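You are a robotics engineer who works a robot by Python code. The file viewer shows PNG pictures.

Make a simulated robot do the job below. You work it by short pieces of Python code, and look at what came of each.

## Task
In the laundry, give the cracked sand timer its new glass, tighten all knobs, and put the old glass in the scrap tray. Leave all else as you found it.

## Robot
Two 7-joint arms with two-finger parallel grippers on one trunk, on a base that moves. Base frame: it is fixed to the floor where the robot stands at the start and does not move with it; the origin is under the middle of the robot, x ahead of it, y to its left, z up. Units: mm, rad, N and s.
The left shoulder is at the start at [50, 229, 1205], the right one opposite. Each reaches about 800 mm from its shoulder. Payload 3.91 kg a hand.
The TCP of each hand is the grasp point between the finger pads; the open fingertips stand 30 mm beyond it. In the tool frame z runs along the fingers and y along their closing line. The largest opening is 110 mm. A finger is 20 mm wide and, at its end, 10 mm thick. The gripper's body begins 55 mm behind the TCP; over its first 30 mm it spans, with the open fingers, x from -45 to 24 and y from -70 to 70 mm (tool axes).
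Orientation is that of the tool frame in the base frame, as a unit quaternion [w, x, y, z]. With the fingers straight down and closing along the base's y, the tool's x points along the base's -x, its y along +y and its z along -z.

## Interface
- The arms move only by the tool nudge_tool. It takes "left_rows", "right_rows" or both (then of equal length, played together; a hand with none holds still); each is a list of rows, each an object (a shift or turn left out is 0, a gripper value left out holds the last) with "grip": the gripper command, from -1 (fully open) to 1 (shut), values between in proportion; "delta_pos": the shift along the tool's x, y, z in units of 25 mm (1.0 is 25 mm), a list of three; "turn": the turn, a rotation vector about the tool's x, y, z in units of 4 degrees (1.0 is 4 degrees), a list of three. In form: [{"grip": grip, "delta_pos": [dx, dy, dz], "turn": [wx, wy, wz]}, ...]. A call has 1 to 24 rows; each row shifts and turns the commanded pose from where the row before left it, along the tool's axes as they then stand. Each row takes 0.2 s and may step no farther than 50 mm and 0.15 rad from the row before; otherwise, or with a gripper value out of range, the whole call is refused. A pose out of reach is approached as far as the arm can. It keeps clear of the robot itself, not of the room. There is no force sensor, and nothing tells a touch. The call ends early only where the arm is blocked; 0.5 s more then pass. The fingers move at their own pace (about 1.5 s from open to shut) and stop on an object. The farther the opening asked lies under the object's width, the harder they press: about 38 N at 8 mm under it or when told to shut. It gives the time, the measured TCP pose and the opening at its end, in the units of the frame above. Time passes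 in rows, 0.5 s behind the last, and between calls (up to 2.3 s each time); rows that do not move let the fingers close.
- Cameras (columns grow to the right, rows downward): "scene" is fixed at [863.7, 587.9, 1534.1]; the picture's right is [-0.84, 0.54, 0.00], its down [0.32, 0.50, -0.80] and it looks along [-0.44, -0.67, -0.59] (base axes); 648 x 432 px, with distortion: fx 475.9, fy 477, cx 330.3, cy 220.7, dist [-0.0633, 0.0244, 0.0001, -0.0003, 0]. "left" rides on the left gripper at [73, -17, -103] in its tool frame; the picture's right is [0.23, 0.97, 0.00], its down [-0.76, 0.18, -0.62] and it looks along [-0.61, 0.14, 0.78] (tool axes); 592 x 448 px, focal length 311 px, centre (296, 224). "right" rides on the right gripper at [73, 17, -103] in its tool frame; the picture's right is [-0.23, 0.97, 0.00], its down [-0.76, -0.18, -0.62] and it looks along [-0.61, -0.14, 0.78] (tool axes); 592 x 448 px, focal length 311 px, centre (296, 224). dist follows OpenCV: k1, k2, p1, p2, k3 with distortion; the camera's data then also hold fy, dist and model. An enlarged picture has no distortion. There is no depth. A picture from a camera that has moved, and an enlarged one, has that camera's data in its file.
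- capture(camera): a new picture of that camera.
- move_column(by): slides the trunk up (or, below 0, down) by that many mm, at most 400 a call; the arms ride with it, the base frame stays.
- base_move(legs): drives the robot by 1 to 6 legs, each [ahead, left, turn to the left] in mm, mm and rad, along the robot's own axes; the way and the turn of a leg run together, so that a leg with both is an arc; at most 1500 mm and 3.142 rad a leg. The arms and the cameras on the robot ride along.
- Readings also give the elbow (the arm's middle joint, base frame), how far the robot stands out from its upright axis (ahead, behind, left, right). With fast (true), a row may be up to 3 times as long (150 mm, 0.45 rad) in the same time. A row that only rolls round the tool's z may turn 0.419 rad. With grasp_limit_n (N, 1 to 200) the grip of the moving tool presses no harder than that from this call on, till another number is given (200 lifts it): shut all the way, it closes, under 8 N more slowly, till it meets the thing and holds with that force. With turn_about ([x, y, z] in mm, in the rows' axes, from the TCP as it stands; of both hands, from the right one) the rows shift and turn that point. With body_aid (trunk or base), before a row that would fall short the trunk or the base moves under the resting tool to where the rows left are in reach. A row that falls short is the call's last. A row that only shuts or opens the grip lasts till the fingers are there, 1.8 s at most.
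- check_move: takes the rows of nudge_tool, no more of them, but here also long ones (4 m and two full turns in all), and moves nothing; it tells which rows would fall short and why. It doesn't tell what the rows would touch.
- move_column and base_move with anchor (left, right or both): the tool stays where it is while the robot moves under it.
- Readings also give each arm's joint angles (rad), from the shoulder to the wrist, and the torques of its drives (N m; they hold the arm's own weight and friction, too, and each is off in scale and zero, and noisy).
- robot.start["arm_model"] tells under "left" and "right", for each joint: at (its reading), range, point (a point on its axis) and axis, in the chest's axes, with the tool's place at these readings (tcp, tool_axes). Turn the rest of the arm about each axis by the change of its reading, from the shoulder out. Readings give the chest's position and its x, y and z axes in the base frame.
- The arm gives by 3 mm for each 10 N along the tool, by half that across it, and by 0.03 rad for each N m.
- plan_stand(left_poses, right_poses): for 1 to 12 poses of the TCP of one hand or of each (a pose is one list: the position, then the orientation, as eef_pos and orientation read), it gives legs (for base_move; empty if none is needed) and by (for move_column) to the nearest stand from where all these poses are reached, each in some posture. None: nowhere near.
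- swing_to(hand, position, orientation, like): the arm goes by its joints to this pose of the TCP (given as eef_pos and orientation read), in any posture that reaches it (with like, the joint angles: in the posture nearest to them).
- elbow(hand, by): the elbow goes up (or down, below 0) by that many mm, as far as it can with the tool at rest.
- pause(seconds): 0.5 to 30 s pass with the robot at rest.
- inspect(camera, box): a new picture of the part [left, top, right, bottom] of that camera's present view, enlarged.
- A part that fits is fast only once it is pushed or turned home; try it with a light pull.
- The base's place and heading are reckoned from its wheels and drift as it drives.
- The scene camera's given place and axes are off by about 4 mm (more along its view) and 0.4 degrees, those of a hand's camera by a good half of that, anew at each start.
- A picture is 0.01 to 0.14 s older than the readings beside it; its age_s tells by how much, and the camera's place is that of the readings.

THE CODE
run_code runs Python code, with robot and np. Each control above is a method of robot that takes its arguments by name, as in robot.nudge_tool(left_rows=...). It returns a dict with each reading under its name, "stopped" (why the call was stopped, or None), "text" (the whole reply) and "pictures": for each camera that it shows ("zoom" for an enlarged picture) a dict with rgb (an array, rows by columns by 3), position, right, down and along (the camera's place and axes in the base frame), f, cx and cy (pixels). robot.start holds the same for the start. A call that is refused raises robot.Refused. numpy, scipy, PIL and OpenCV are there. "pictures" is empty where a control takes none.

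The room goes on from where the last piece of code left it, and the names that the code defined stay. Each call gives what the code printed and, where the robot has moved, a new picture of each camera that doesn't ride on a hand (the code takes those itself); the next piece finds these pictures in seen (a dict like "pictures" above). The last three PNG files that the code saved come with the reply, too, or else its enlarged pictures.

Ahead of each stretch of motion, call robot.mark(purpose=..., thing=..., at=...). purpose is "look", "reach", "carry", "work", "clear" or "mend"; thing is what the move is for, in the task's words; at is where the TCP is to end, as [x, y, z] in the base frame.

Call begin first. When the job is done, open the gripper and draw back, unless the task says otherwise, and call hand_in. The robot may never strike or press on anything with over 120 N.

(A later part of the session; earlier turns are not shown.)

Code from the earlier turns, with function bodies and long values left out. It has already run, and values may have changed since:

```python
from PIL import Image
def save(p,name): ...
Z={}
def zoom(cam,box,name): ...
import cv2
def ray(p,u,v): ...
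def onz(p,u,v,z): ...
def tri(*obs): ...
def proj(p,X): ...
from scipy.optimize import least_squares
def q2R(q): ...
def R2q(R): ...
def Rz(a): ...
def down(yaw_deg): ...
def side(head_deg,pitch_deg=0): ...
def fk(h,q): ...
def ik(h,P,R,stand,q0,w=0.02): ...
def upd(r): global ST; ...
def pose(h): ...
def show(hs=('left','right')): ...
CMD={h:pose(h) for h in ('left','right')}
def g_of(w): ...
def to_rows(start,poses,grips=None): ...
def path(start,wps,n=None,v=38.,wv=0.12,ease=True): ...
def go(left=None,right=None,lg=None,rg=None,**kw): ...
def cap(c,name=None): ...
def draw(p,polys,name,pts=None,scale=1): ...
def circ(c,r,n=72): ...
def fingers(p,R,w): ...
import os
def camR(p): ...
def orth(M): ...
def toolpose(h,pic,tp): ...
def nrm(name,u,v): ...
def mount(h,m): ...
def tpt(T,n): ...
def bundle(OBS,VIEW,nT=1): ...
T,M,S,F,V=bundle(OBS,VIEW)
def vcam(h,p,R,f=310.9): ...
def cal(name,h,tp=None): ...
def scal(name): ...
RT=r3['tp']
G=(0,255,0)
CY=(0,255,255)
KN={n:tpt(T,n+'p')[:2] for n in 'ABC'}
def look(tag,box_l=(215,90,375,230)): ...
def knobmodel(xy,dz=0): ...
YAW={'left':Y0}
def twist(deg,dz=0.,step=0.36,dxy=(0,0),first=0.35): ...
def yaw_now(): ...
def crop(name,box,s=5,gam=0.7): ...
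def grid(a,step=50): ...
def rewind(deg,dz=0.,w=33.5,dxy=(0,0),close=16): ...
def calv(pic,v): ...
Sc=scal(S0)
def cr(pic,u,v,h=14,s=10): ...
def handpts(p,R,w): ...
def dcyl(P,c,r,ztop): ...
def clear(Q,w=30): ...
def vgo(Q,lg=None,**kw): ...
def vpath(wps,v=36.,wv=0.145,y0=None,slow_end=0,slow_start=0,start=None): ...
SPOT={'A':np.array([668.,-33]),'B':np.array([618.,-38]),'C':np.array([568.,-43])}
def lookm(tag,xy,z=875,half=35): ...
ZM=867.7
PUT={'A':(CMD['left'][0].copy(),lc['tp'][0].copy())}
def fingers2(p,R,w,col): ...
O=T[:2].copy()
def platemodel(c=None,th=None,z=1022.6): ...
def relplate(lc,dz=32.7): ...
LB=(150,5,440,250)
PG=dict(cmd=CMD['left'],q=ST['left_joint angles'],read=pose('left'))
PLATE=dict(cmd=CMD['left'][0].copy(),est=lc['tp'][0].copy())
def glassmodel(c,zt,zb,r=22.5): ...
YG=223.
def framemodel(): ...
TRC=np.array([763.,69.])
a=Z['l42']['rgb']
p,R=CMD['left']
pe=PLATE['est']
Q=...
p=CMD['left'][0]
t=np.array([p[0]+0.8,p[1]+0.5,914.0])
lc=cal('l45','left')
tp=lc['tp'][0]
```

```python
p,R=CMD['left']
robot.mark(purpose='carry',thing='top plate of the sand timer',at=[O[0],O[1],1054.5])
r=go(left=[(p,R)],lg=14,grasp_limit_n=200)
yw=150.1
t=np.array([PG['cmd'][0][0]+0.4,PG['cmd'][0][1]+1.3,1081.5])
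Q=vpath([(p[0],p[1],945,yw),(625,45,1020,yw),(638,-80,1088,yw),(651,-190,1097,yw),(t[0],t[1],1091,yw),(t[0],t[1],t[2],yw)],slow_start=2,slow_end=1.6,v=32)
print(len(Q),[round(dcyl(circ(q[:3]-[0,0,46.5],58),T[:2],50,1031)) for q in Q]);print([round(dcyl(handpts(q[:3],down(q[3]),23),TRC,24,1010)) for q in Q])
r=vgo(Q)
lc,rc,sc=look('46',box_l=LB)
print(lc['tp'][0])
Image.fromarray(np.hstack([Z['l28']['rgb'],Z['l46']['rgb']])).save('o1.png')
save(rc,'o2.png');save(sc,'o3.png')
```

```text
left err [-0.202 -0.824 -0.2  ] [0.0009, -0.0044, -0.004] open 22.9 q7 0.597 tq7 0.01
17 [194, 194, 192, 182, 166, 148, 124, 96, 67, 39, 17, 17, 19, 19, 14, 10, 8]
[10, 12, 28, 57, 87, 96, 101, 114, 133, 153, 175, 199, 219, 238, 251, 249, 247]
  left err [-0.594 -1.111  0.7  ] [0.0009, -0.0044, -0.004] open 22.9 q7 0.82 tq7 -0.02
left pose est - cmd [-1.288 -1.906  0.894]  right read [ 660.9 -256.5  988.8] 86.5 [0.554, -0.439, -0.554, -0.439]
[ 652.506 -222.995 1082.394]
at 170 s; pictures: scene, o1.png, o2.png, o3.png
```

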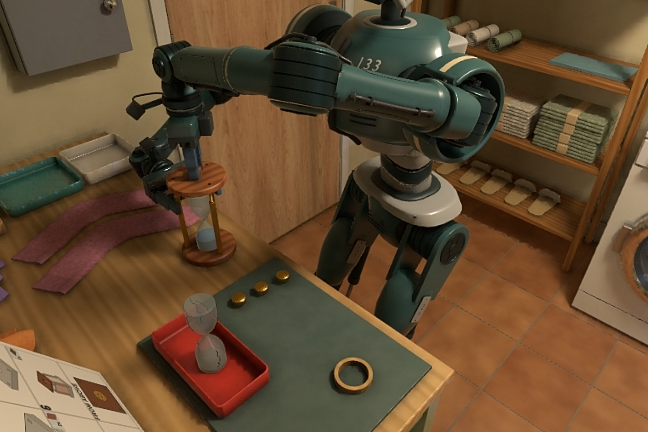

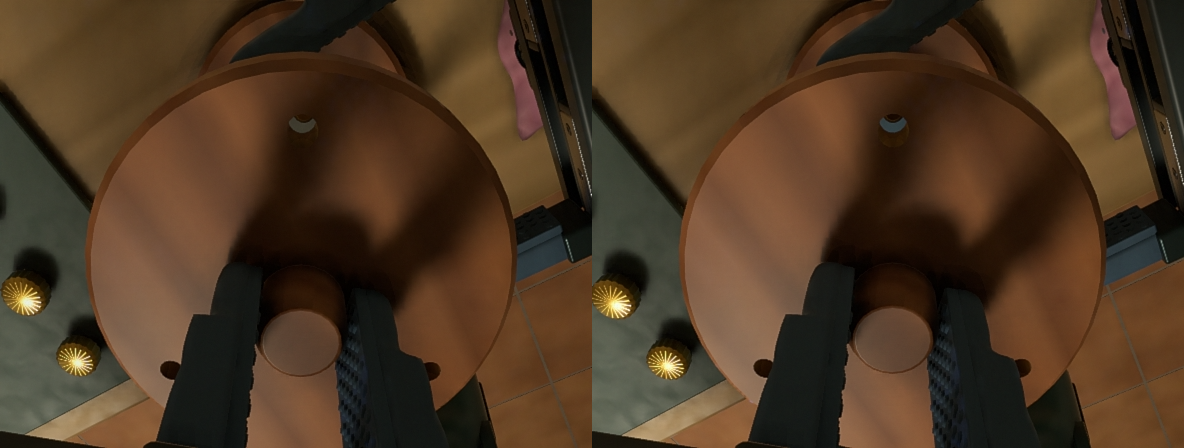

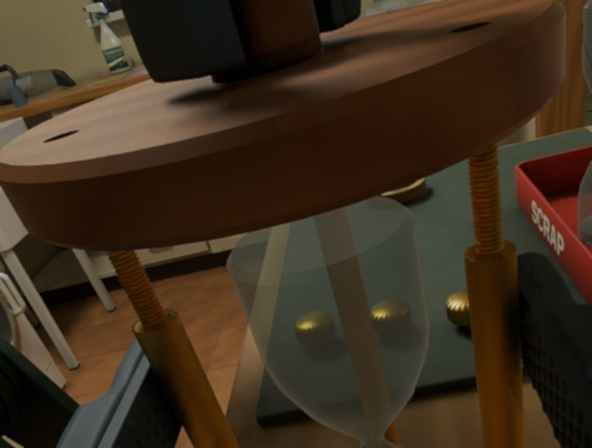

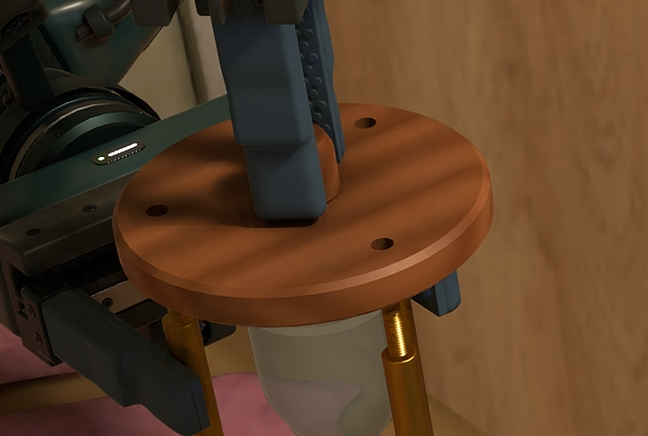

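```python
def darkc(pic,u,v,hw,hh,frac=0.5):
    a=pic['rgb'][v-hh:v+hh+1,u-hw:u+hw+1].astype(float).sum(2)
    bg=np.median(np.r_[a[0],a[-1],a[:,0],a[:,-1]]);lo=np.percentile(a,3)
    w=np.clip((bg-a)/(bg-lo),0,1);w=np.clip((w-0.25)/0.5,0,1);yy,xx=np.mgrid[:a.shape[0],:a.shape[1]]
    return u-hw+(w*xx).sum()/w.sum()+.5,v-hh+(w*yy).sum()/w.sum()+.5
def fitplate(sc,rc,hs,hr):
    def f(x):
        r=[]
        for n,k in (('A',0),('C',1),('B',2)):
            a=x[3]+k*2*np.pi/3;X=np.r_[x[:2]+43.9*np.array([np.cos(a),np.sin(a)]),x[2]]
            if n in hs: r+=list(proj(sc,X)[0]-hs[n])
            if n in hr: r+=list(proj(rc,X)[0]-hr[n])
        return np.array(r)
    s=least_squares(f,[654,-222,1040,1.8]);print('  res',np.round(s.fun,1));return s.x
hs={n:darkc(sc,*uv,16,11) for n,uv in dict(A=(382,244),B=(156,210),C=(365,123)).items()}
hr={'C':darkc(rc,61,135,24,10),'B':darkc(rc,469,27,26,10)}
print(hs,hr)
xp=fitplate(sc,rc,hs,hr);print('plate',xp,np.degrees(xp[3]))
s28=scal('s28');r28=Z['r28c']
x28=fitplate(s28,r28,{n:darkc(s28,*uv,16,11) for n,uv in dict(A=(376,231),B=(150,197),C=(360,110)).items()},{'C':darkc(r28,52,104,24,10)});print('plate at lift',x28,np.degrees(x28[3]))
def tile(name,pts,h=22,s=8):
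    out=[]
    for u,v in pts:
        ui,vi=int(round(u)),int(round(v));a=crop(name,(ui-h,vi-h,ui+h,vi+h),s).copy()
        cv2.drawMarker(a,(int((u-ui+h)*s),int((v-vi+h)*s)),(0,255,0),cv2.MARKER_CROSS,14,1);out.append(a)
    return np.hstack(out)
s24=scal('st24');r24=cal('r24','right',RT)
tips=[np.r_[KN[n],1031] for n in 'ABC']
a=tile('st24',[proj(s24,X)[0] for X in tips]);b=tile('r24',[proj(r24,X)[0] for X in tips]);Image.fromarray(np.vstack([a,b])).save('o1.png')
print([proj(s24,X)[0] for X in tips],[proj(r24,X)[0] for X in tips])
r43=cal('r43','right',RT)
a=tile('r43',[proj(r24,X)[0] for X in tips]);b=tile('r28',[proj(r24,X)[0] for X in tips]);Image.fromarray(np.vstack([a,b])).save('o2.png')
```

```text
{'A': (np.float64(383.9155987055016), np.float64(243.9798220064725)), 'B': (np.float64(157.8617879266367), np.float64(210.61588728288595)), 'C': (np.float64(367.60144153764014), np.float64(122.9047468815221))} {'C': (np.float64(61.168177776912295), np.float64(136.3366610417137)), 'B': (np.float64(469.3027872264812), np.float64(27.808117987510787))}
  res [-0.2 -0.3 -0.5  0.5  0.5  0.4  1.4 -1.3  0.2 -0.1]
plate [ 652.937 -222.416 1048.51     1.796] 102.88918758666607
  res [-0.2 -2.6  0.1 -1.5  3.3  1.6  2.1 -3.4]
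plate at lift [ 653.732 -222.619 1054.17     1.795] 102.84196485286203
[array([389.119, 292.272]), array([166.689, 258.307]), array([371.013, 170.678])] [array([304.619, 111.752]), array([483.935, 135.46 ]), array([110.954, 225.865])]
at 170 s; pictures: o1.png, o2.png
```

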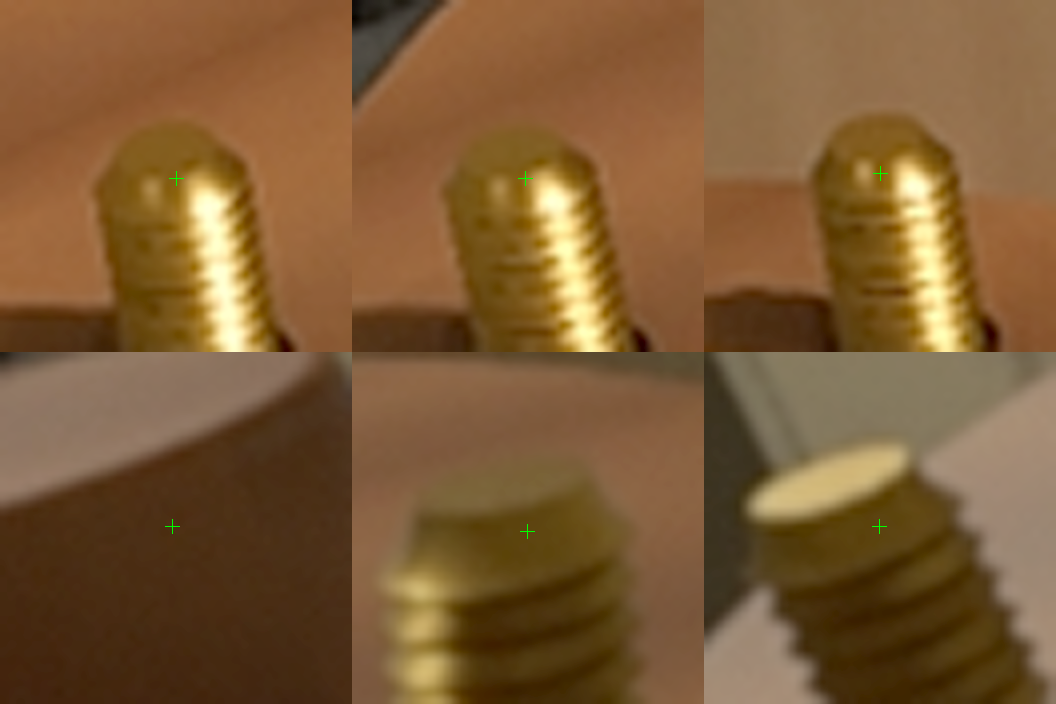

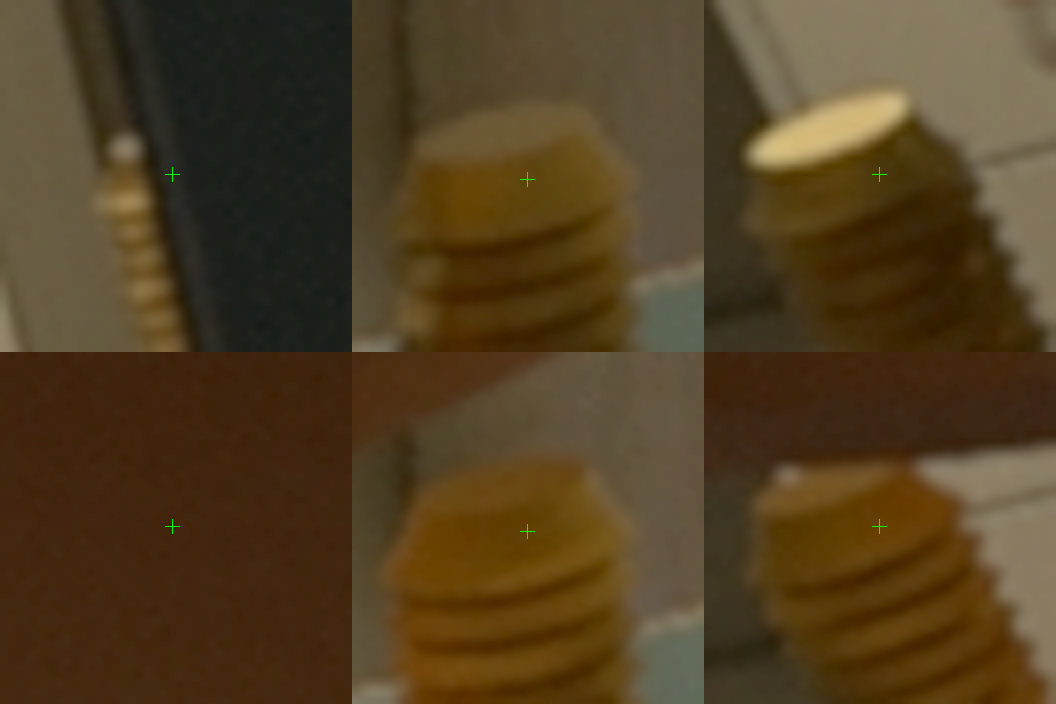

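```python
xs=fitplate(s24,r24,dict(A=(388.6,288.8),B=(165.9,255.2),C=(370.5,166.7)),dict(B=(480.7,129.7),C=(104.6,220.4)));print('studs',xs,np.degrees(xs[3]))
print('plate',xp,np.degrees(xp[3]))
a=tile('s46',list(hs.values()));b=tile('r46',list(hr.values())+[hr['B']],h=22);Image.fromarray(np.vstack([a,b])).save('o1.png')
Z['l46h']=robot.inspect(camera='left',box=[265,45,325,90])['pictures']['zoom'];a=Z['l46h']['rgb'];Image.fromarray((255*(a/255.)**0.5).astype(np.uint8)).save('o2.png')
```

```text
res [ 0.3 -0.6  1.  -0.1  0.7  0.7  0.5 -1.3  0.9 -0.1]
studs [ 653.648 -222.784 1032.235    1.799] 103.07585725823436
plate [ 652.937 -222.416 1048.51     1.796] 102.88918758666607
at 170 s; pictures: o1.png, o2.png
```

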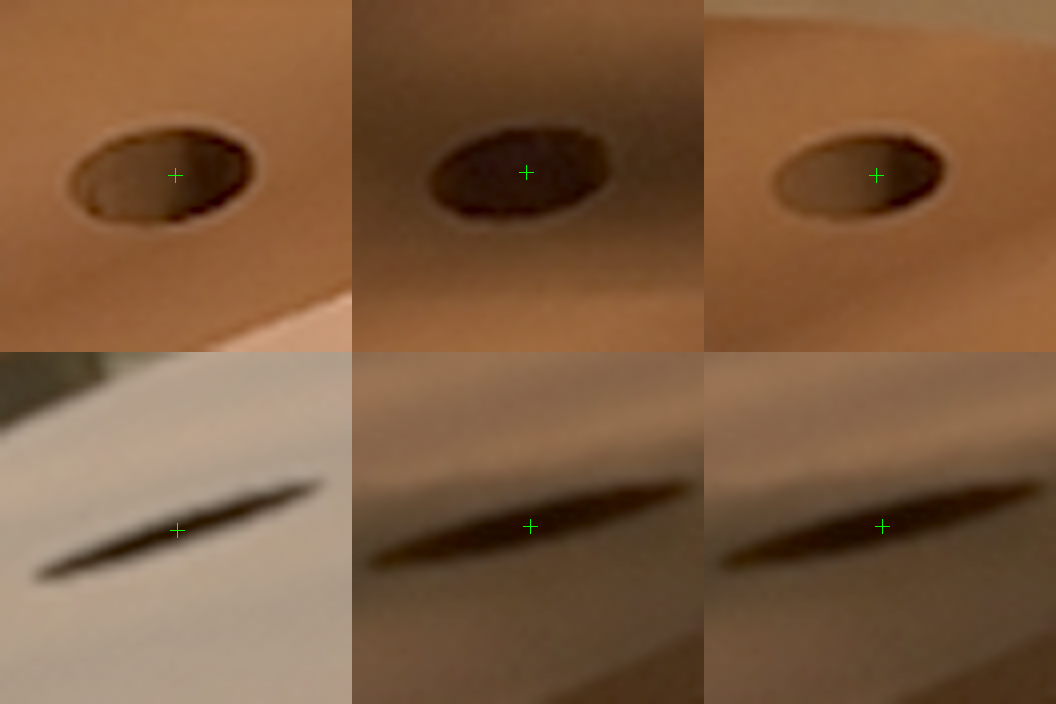

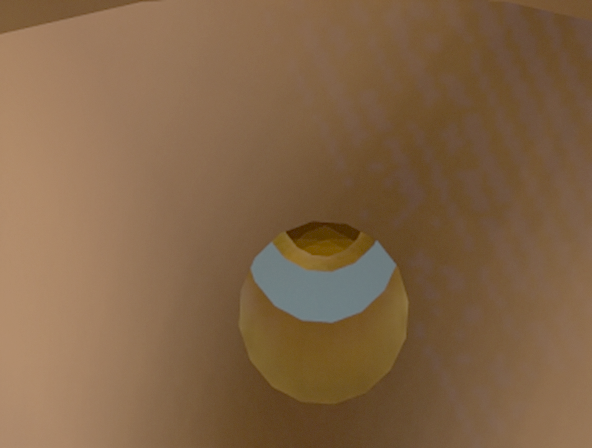

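```python
p,R=CMD['left'];p=p+[0.7,-0.3,0];R=Rz(np.radians(0.15))@R;YAW['left']+=0.15
r=go(left=[(p-[0,0,z],R) for z in (0.5,2,4,6,7.5)])
lc,rc,sc=look('47',box_l=LB)
show()
Z['l47h']=robot.inspect(camera='left',box=[265,45,325,90])['pictures']['zoom'];a=Z['l47h']['rgb'];Image.fromarray((255*(a/255.)**0.5).astype(np.uint8)).save('o1.png')
save(rc,'o2.png');save(sc,'o3.png')
```

```text
left err [ 0.406 -1.711  1.3  ] [-0.0005, -0.0019, 0.0016] open 22.9 q7 0.827 tq7 -0.02
left pose est - cmd [ 0.544 -2.153  1.263]  right read [ 660.9 -256.5  988.8] 86.5 [-0.553, 0.44, 0.554, 0.44]
left t 171.2 [ 654.9 -223.1 1075.3] z [0.002, -0.001, -1.0] x [0.869, -0.495, 0.002] open 22.9 
   q [ 1.936 -0.009 -1.82   1.422 -1.169  1.391  0.827] tq [11.92  2.83  5.27 -2.48 -0.07 -0.17 -0.02]
right t 171.2 [ 660.9 -256.5  988.8] z [-0.226, 0.974, -0.001] x [-0.001, 0.001, 1.0] open 86.5 
   q [ 0.916  0.838 -1.29   1.456 -0.298  1.201 -1.854] tq [13.08  2.97  6.59  2.66  0.83  0.34  0.01]
at 171 s; pictures: scene, o1.png, o2.png, o3.png
```

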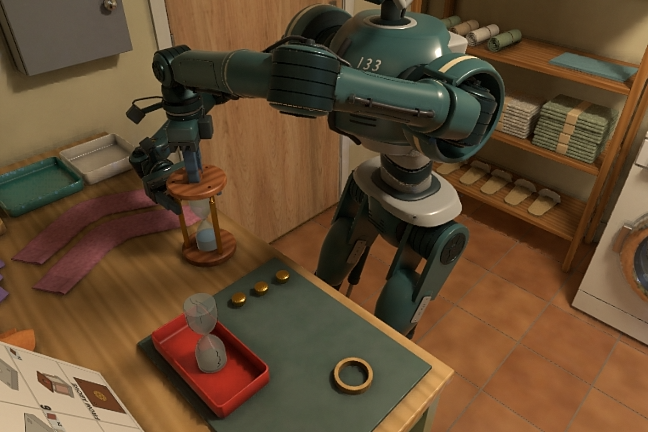

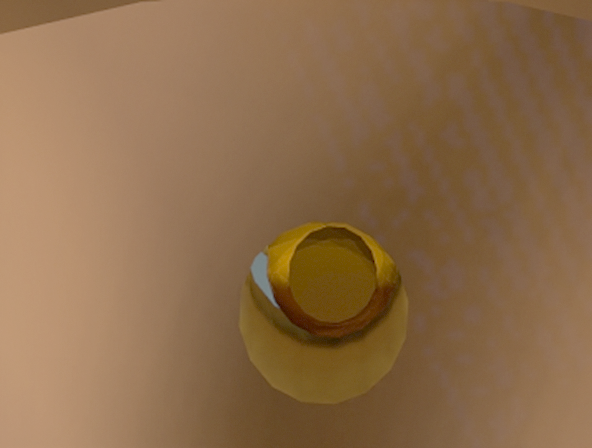

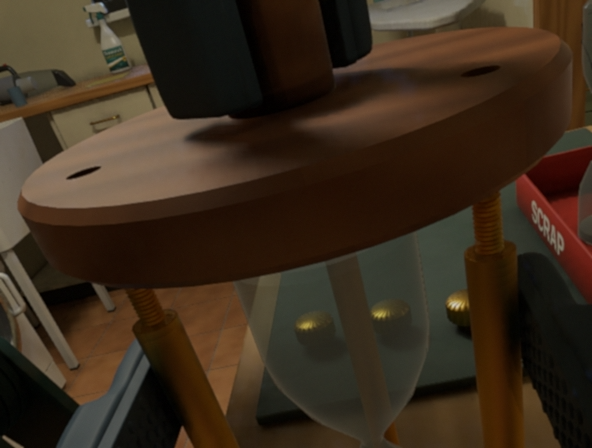

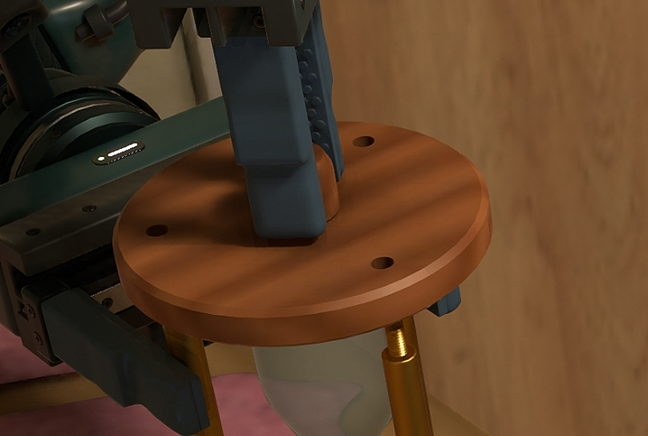

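```python
x47=fitplate(sc,rc,dict(A=(382.5,263),B=(156.5,231),C=(363.5,141.5)),{'C':darkc(rc,83,173,24,10),'B':darkc(rc,481,71,26,10)});print(x47)
d=x47[2]-1022.6
p,R=CMD['left']
r=go(left=[(p-[0,0,z],R) for z in (3,7,11,d-4.5,d-2.8,d-1.2,d+0.5)])
lc,rc,sc=look('48',box_l=LB)
show()
Image.fromarray(grid(np.hstack([Z['r27']['rgb'],Z['r48']['rgb']]),25)).save('o1.png')
Image.fromarray(grid(np.hstack([Z['s27']['rgb'],Z['s48']['rgb']]),25)).save('o2.png')
Image.fromarray(np.hstack([Z['l27']['rgb'],Z['l48']['rgb']])).save('o3.png')
```

```text
res [ 0.2 -0.6  0.9  0.2  0.6  0.9  1.9 -2.2  1.7 -0.3]
[ 654.332 -223.034 1041.71     1.804]
  left err [-0.894 -1.911  1.41 ] [-0.0005, -0.0019, -0.0027] open 22.9 q7 0.833 tq7 0.06
left pose est - cmd [-0.487 -1.974  1.352]  right read [ 661.  -256.5  988.8] 86.5 [-0.553, 0.44, 0.554, 0.44]
left t 172.9 [ 653.6 -223.3 1055.8] z [0.002, -0.001, -1.0] x [0.867, -0.499, 0.002] open 22.9 
   q [ 1.915 -0.014 -1.855  1.433 -1.183  1.347  0.833] tq [12.93  3.1   5.43 -2.2  -0.08 -0.16  0.06]
right t 172.9 [ 661.  -256.5  988.8] z [-0.226, 0.974, -0.001] x [-0.001, 0.001, 1.0] open 86.5 
   q [ 0.916  0.838 -1.292  1.454 -0.3    1.203 -1.855] tq [12.82  3.11  6.69  2.91  0.88  0.22 -0.06]
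at 173 s; pictures: scene, o1.png, o2.png, o3.png
```

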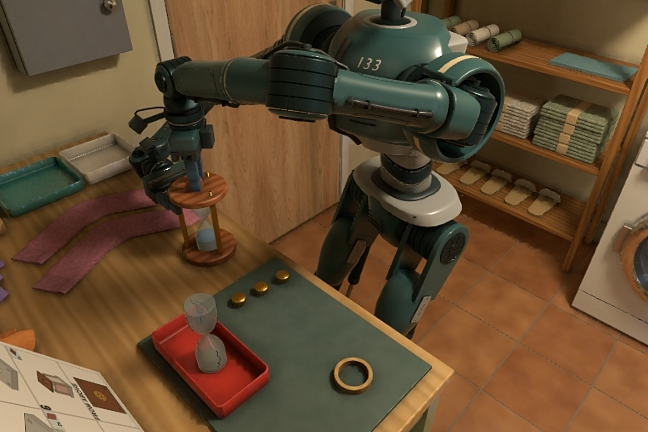

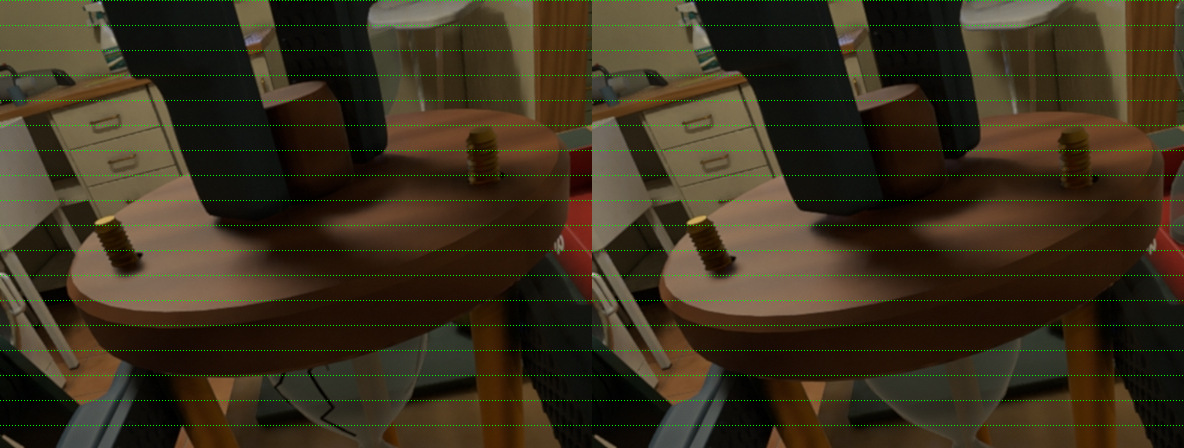

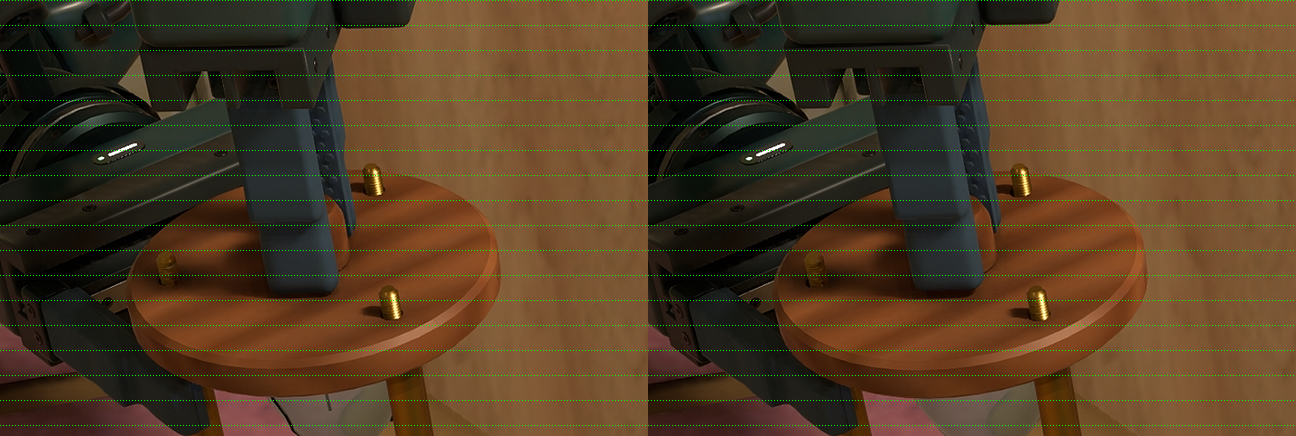

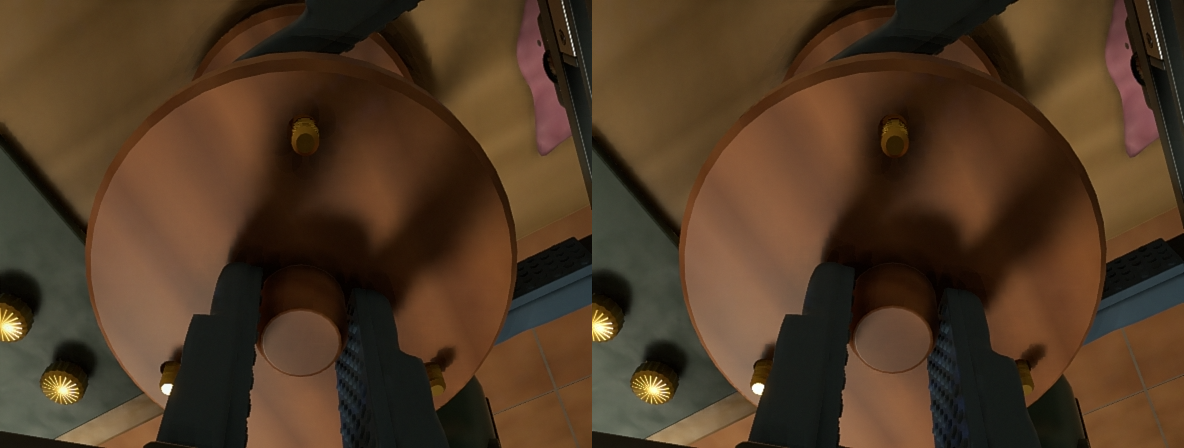

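```python
p,R=CMD['left'];p=p-[0,0,1.3]
robot.mark(purpose='work',thing='seat the top plate',at=p.tolist())
r=go(left=[(p,R),(p,R),(p,R)],lg=[None,None,34])
lc,rc,sc=look('49',box_l=LB)
Image.fromarray(grid(np.hstack([Z['r26']['rgb'],Z['r49']['rgb']]),25)).save('o1.png')
Image.fromarray(grid(np.hstack([Z['s26']['rgb'],Z['s49']['rgb']]),25)).save('o2.png')
u,v=proj(Sc,np.r_[SPOT['B'],875])[0];zoom('scene',[int(u-51),int(v-34),int(u+51),int(v+34)],'sk');os.remove('sk.png')
draw(scal('sk'),[(circ(np.r_[PUT[n][1][:2],ZM+16.7],13.2),CY) for n in 'ABC'],'o3')
print(PUT)
```

```text
left err [ 0.406 -0.811 -0.19 ] [-0.0015, -0.0058, 0.0016] open 33.9 q7 0.834 tq7 0.03
left pose est - cmd [ 0.202 -1.71  -0.187]  right read [ 660.9 -256.5  988.8] 86.5 [-0.554, 0.439, 0.554, 0.439]
sk (436, 648, 3) {'position': array([ 863.7,  587.9, 1534.1]), 'right': array([-0.839,  0.544,  0.   ]), 'down': array([ 0.324,  0.499, -0.804]), 'along': array([-0.437, -0.674, -0.595]), 'f': 3001.9, 'cx': 763.5, 'cy': -214.1, 'age_s': 0.085}
{'A': (array([668. , -33. , 898.3]), array([666.802, -33.987, 901.592])), 'B': (array([618. , -38. , 898.5]), array([619.01 , -37.696, 902.476])), 'C': (array([568. , -43. , 901.3]), array([568.417, -45.136, 903.227]))}
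at 174 s; pictures: scene, o1.png, o2.png, o3.png
```

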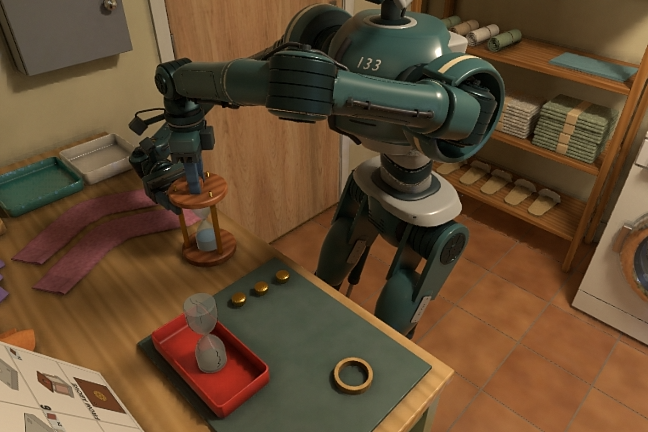

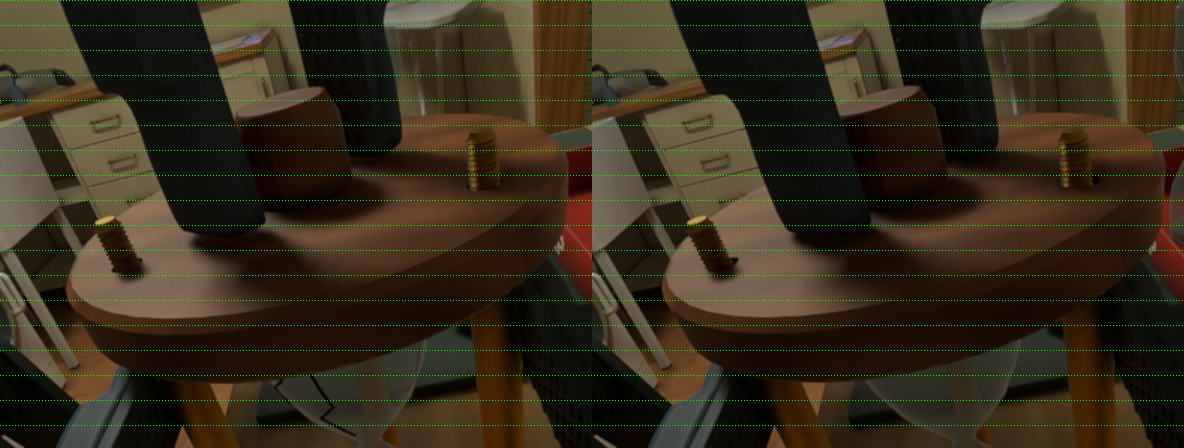

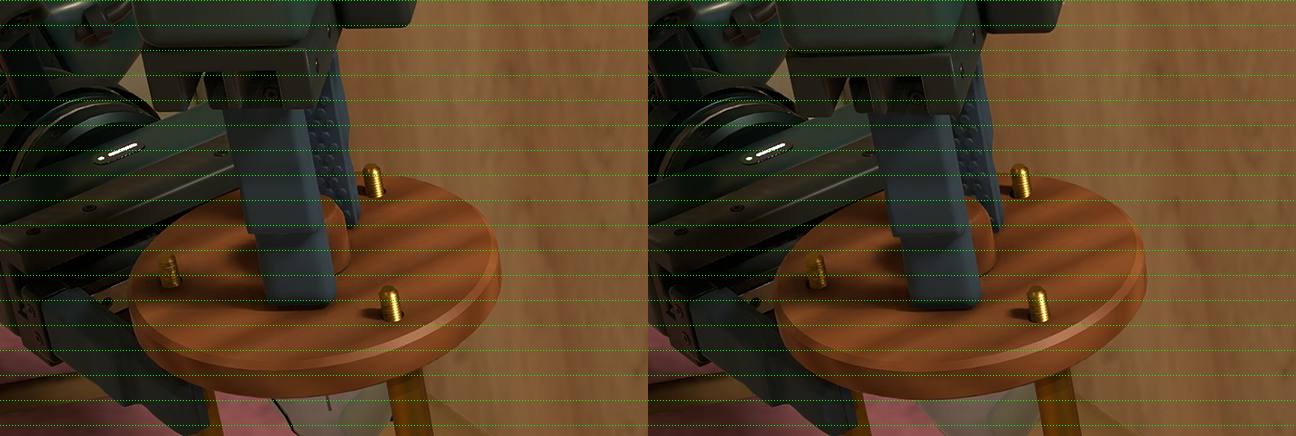

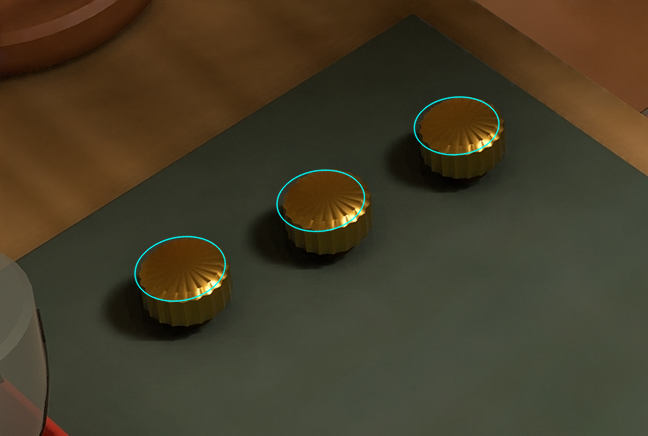

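```python
KB=(215,90,375,230)
def hand_knob(tag,dz=33.6):
    Z['l'+tag]=robot.inspect(camera='left',box=list(KB))['pictures']['zoom'];lc=cal('l'+tag,'left');p,R=lc['tp']
    print('est',p,'est-cmd',p-CMD['left'][0])
    c=(circ(np.array([0,0,dz-16.7]),13.2))@R.T+p
    draw(lc,[(c,CY)],'o1',scale=2);return lc
def chk(Q,w):
    a=[round(dcyl(handpts(q[:3],down(q[3]),w),T[:2],58,1042)) for q in Q];b=[round(dcyl(handpts(q[:3],down(q[3]),w),TRC,24,1010)) for q in Q]
    print(len(Q),'timer',a,'old glass',b);return a,b
offL=np.array([-0.3,-1.3,0.3])
s=PUT['A'][1][:2]-offL[:2];p=CMD['left'][0].copy()
Q=vpath([(p[0],p[1],1082,150),(658,-160,1092,150),(664,-75,1050,150),(s[0],s[1]-2,975,150),(s[0],s[1],922,150),(s[0],s[1],901.4,150)],slow_start=2,slow_end=2.2)
a,b=chk(Q,36);assert min(b)>20 and min(a[3:])>12
robot.mark(purpose='reach',thing='first knob',at=Q[-1,:3].tolist())
r=vgo(Q,lg=36)
lc=hand_knob('50')
```

```text
14 timer [0, 5, 14, 19, 17, 29, 53, 55, 53, 58, 59, 59, 59, 59] old glass [238, 244, 243, 218, 187, 155, 126, 98, 65, 45, 43, 43, 43, 43]
  left err [-0.102 -1.413  1.5  ] [-0.0005, -0.0019, -0.0022] open 36.0 q7 0.709 tq7 0.06
est [666.244 -34.72  902.152] est-cmd [-0.858 -2.033  0.752]
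at 177 s; pictures: scene, o1.png
```

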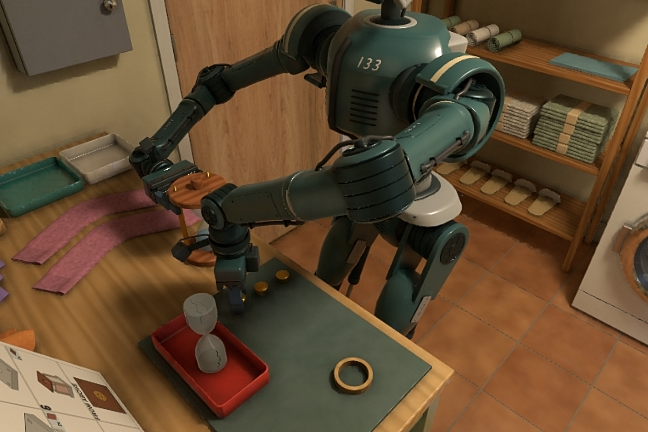

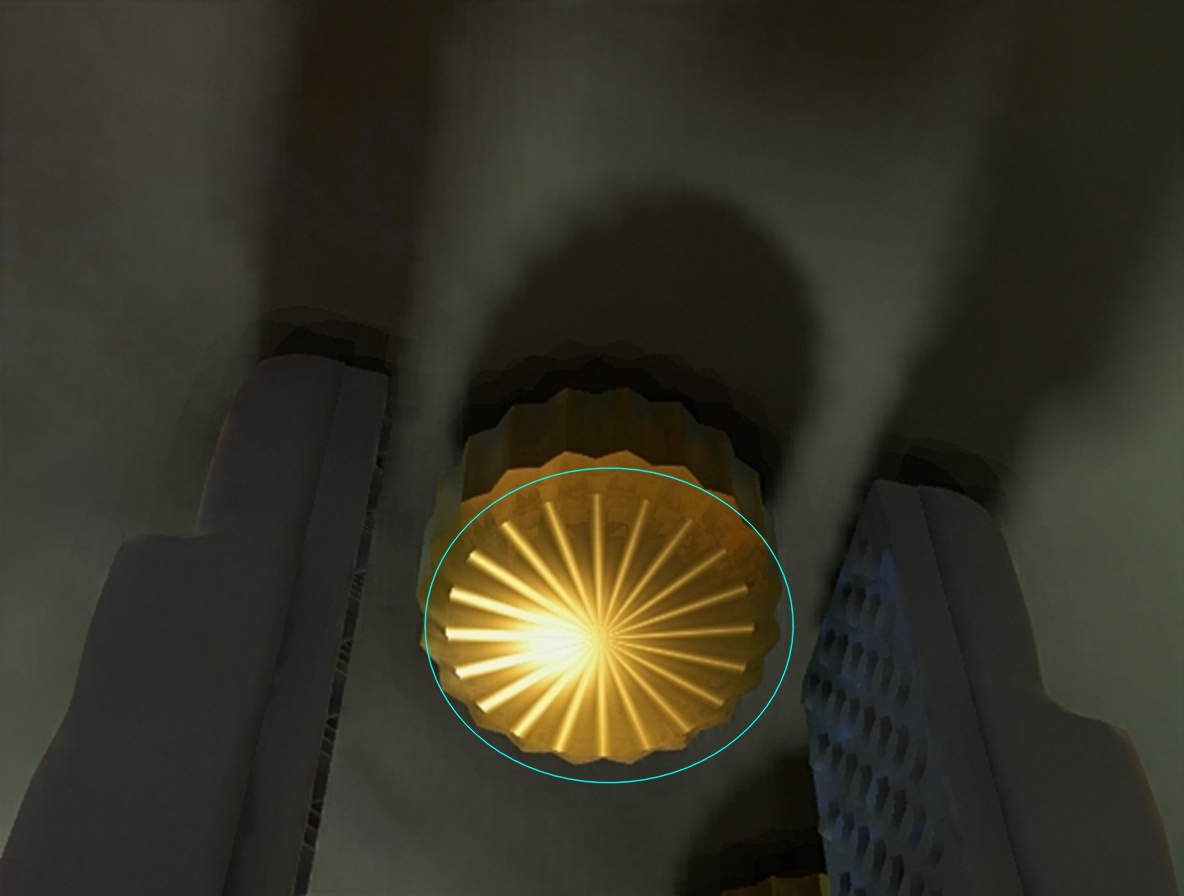

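```python
def knob_off(lc,cu,cv,dz):
    """tool-frame xy of the knob axis from the middle of its rim outline (2x picture)"""
    p,R=lc['tp']
    def f(x):
        uv=proj(lc,(circ(np.r_[x,dz-16.7],13.0))@R.T+p)*2
        return (uv.max(0)+uv.min(0))/2-[cu,cv]
    return least_squares(f,[0,0]).x
d=knob_off(lc,600,607.5,34.1);print(d)
p,R=CMD['left'];p2=p+R@np.r_[d,0.4]
robot.mark(purpose='carry',thing='first knob',at=np.r_[KN['A'],1062].tolist())
r=go(left=[(p2,R),(p2,R)],lg=[None,16])
STUD={n:xs[:2]+43.9*np.array([np.cos(xs[3]+k*2*np.pi/3),np.sin(xs[3]+k*2*np.pi/3)]) for n,k in (('A',0),('C',1),('B',2))};print(STUD,KN)
YS=263.
t=np.r_[STUD['A']-offL[:2],1070.5]
Q=vpath([(p2[0],p2[1],930,153),(663,-50,1020,185),(654,-115,1085,225),(t[0],t[1],1085,258),(t[0],t[1],t[2],YS)],slow_start=1.6,slow_end=2)
a,b=chk(Q,25);assert min(b)>20
r=vgo(Q)
lc,rc,sc=look('51');lc=hand_knob('51')
Z['s51b']=robot.inspect(camera='scene',box=[183,162,237,198])['pictures']['zoom']
tp=lc['tp'][0]
draw(scal('s51b'),[(circ(np.r_[STUD['A'],1032.2],2.2),G),(circ(tp-[0,0,33.6],8),CY)],'o2',scale=2)
draw(rc,[(circ(np.r_[STUD['A'],1032.2],2.2),G),(circ(tp-[0,0,33.6],8),CY),(circ(tp-[0,0,33.6-16.7],13),CY)],'o3',scale=2)
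```

```text
[ 1.022 -0.911]
  left err [ 0.358 -1.09   1.3  ] [-0.0005, -0.0019, -0.0022] open 24.9 q7 0.703 tq7 0.03
{'A': array([ 643.716, -180.022]), 'C': array([ 621.581, -252.766]), 'B': array([ 695.647, -235.564])} {'A': array([ 643.961, -179.718]), 'B': array([ 695.965, -235.035]), 'C': array([ 622.057, -252.414])}
18 timer [59, 59, 57, 56, 53, 54, 57, 66, 58, 45, 33, 21, 13, 13, 13, 12, 4, 0] old glass [41, 41, 42, 52, 71, 93, 113, 128, 143, 161, 176, 185, 199, 209, 217, 219, 215, 211]
  left err [ 0.284 -0.278  0.8  ] [-0.0012, 0.0043, -0.0023] open 24.8 q7 2.728 tq7 0.02
left pose est - cmd [-0.149 -0.891  1.193]  right read [ 660.9 -256.5  988.8] 86.5 [0.554, -0.44, -0.554, -0.44]
est [ 643.867 -179.613 1071.693] est-cmd [-0.149 -0.891  1.193]
at 182 s; pictures: scene, o1.png, o2.png, o3.png
```

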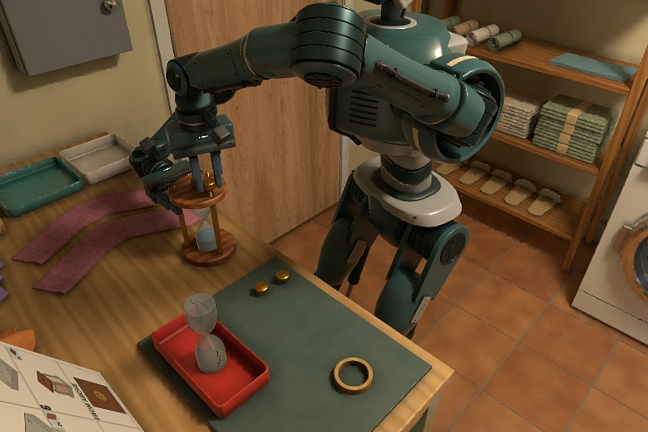

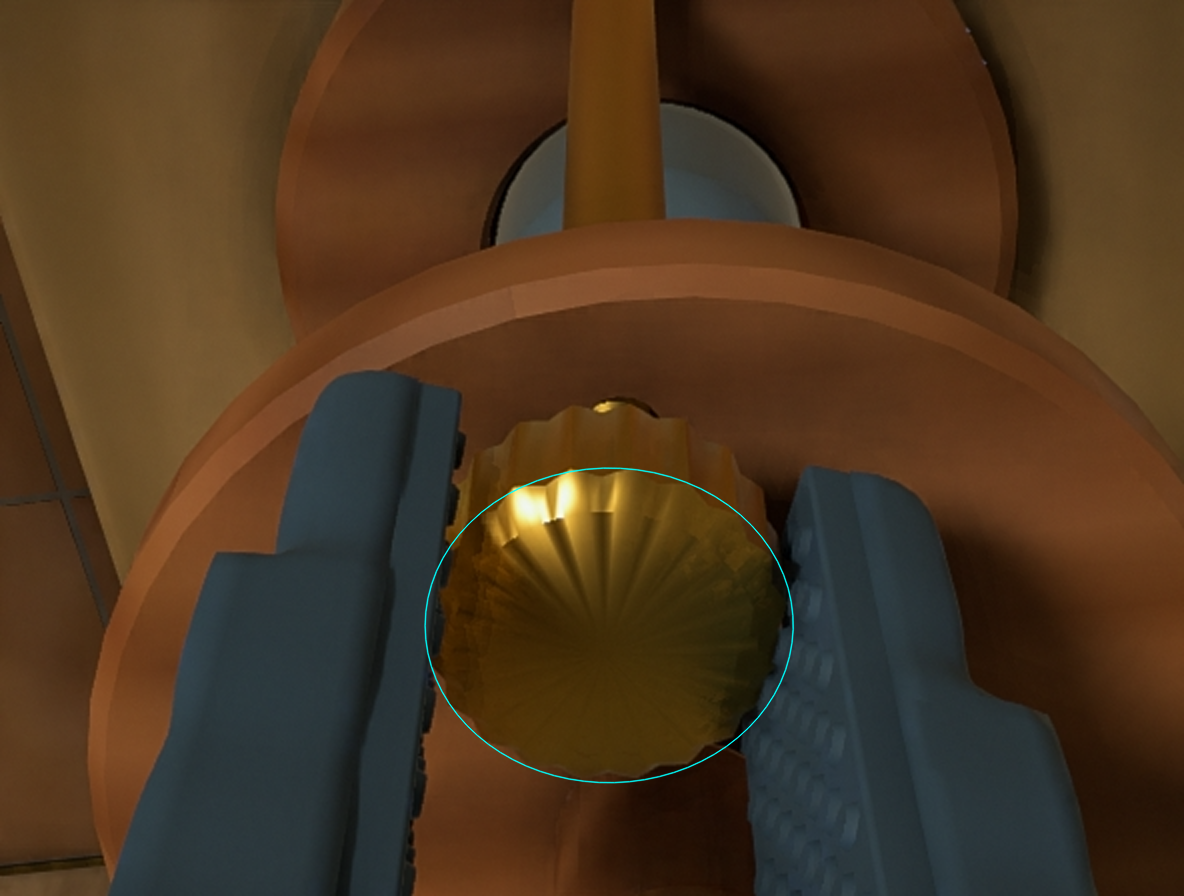

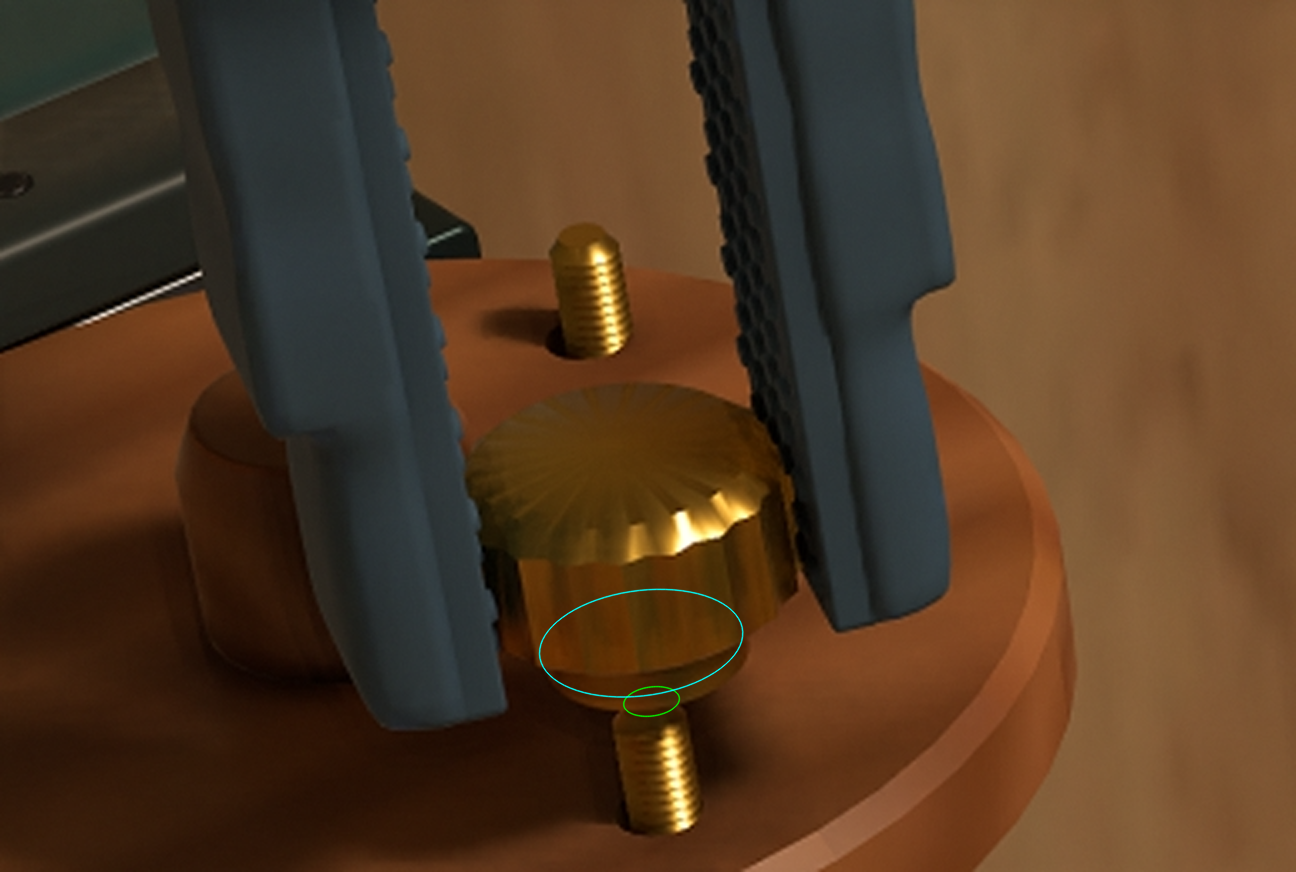

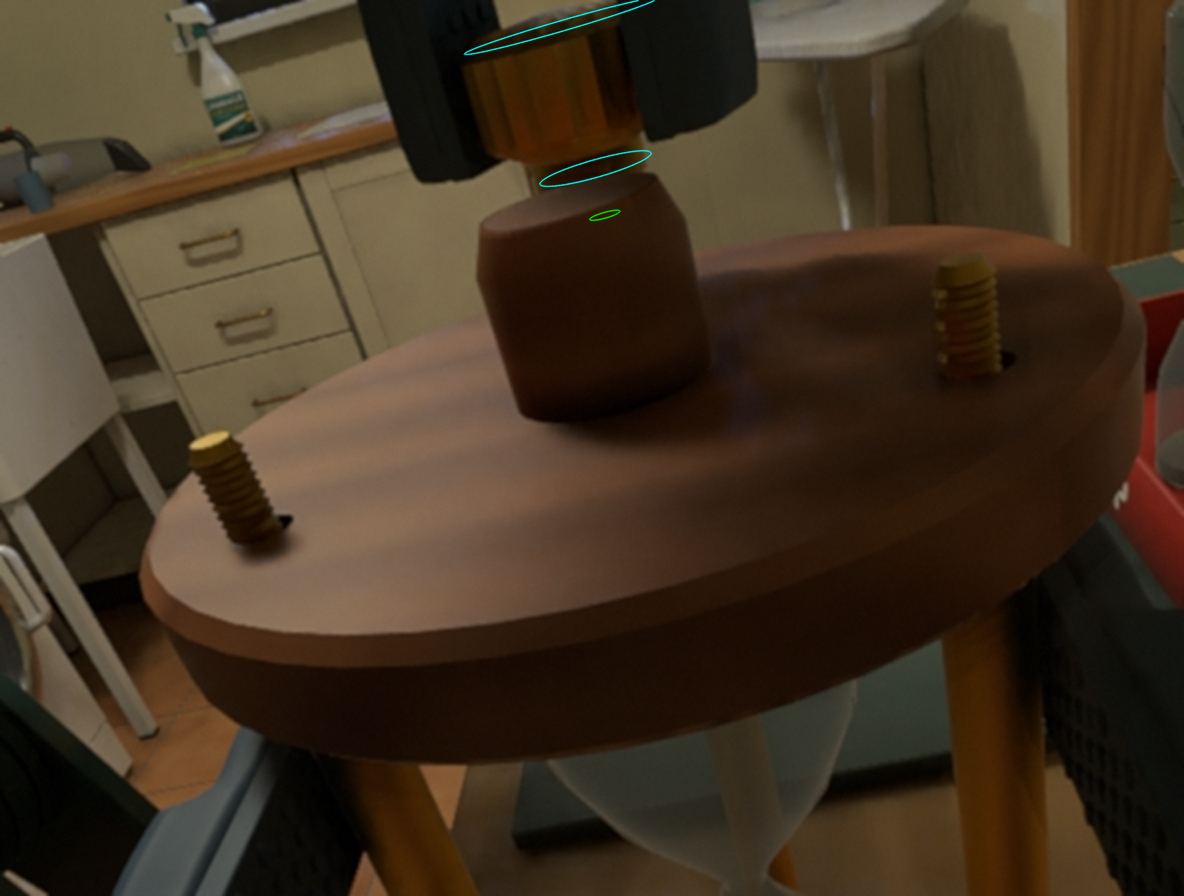

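```python
p,R=CMD['left'];p=p+[0.35,-0.6,0]
robot.mark(purpose='carry',thing='first knob',at=(p-[0,0,12]).tolist())
r=go(left=[(p-[0,0,z],R) for z in (2,4.5,7,9.5,11.2,12.2)])
lc,rc,sc=look('52');show(['left'])
Image.fromarray(grid(np.hstack([crop(n,(335,220,450,345),3) for n in ('s4','s7','s52')]),20)).save('o1.png')
lc=hand_knob('52h');os.rename('o1.png','o2.png')
Image.fromarray(grid(np.hstack([crop(n,(335,220,450,345),3) for n in ('s4','s7','s52')]),20)).save('o1.png')
```

```text
left err [-0.566  1.522  2.8  ] [0.0, 0.0, -0.0023] open 24.8 q7 2.738 tq7 0.1
left pose est - cmd [-0.557  0.563  2.173]  right read [ 660.8 -256.3  988.9] 86.5 [-0.552, 0.441, 0.555, 0.439]
left t 183.1 [ 643.8 -177.8 1061.1] z [0.0, 0.0, -1.0] x [0.124, 0.992, 0.0] open 24.8 
   q [ 2.103  0.065 -2.044  1.602 -1.007  1.182  2.738] tq [10.68  0.96  5.14 -2.37  0.24 -0.76  0.1 ]
est [ 643.809 -178.759 1060.473] est-cmd [-0.557  0.563  2.173]
at 183 s; pictures: scene, o2.png, o1.png
```

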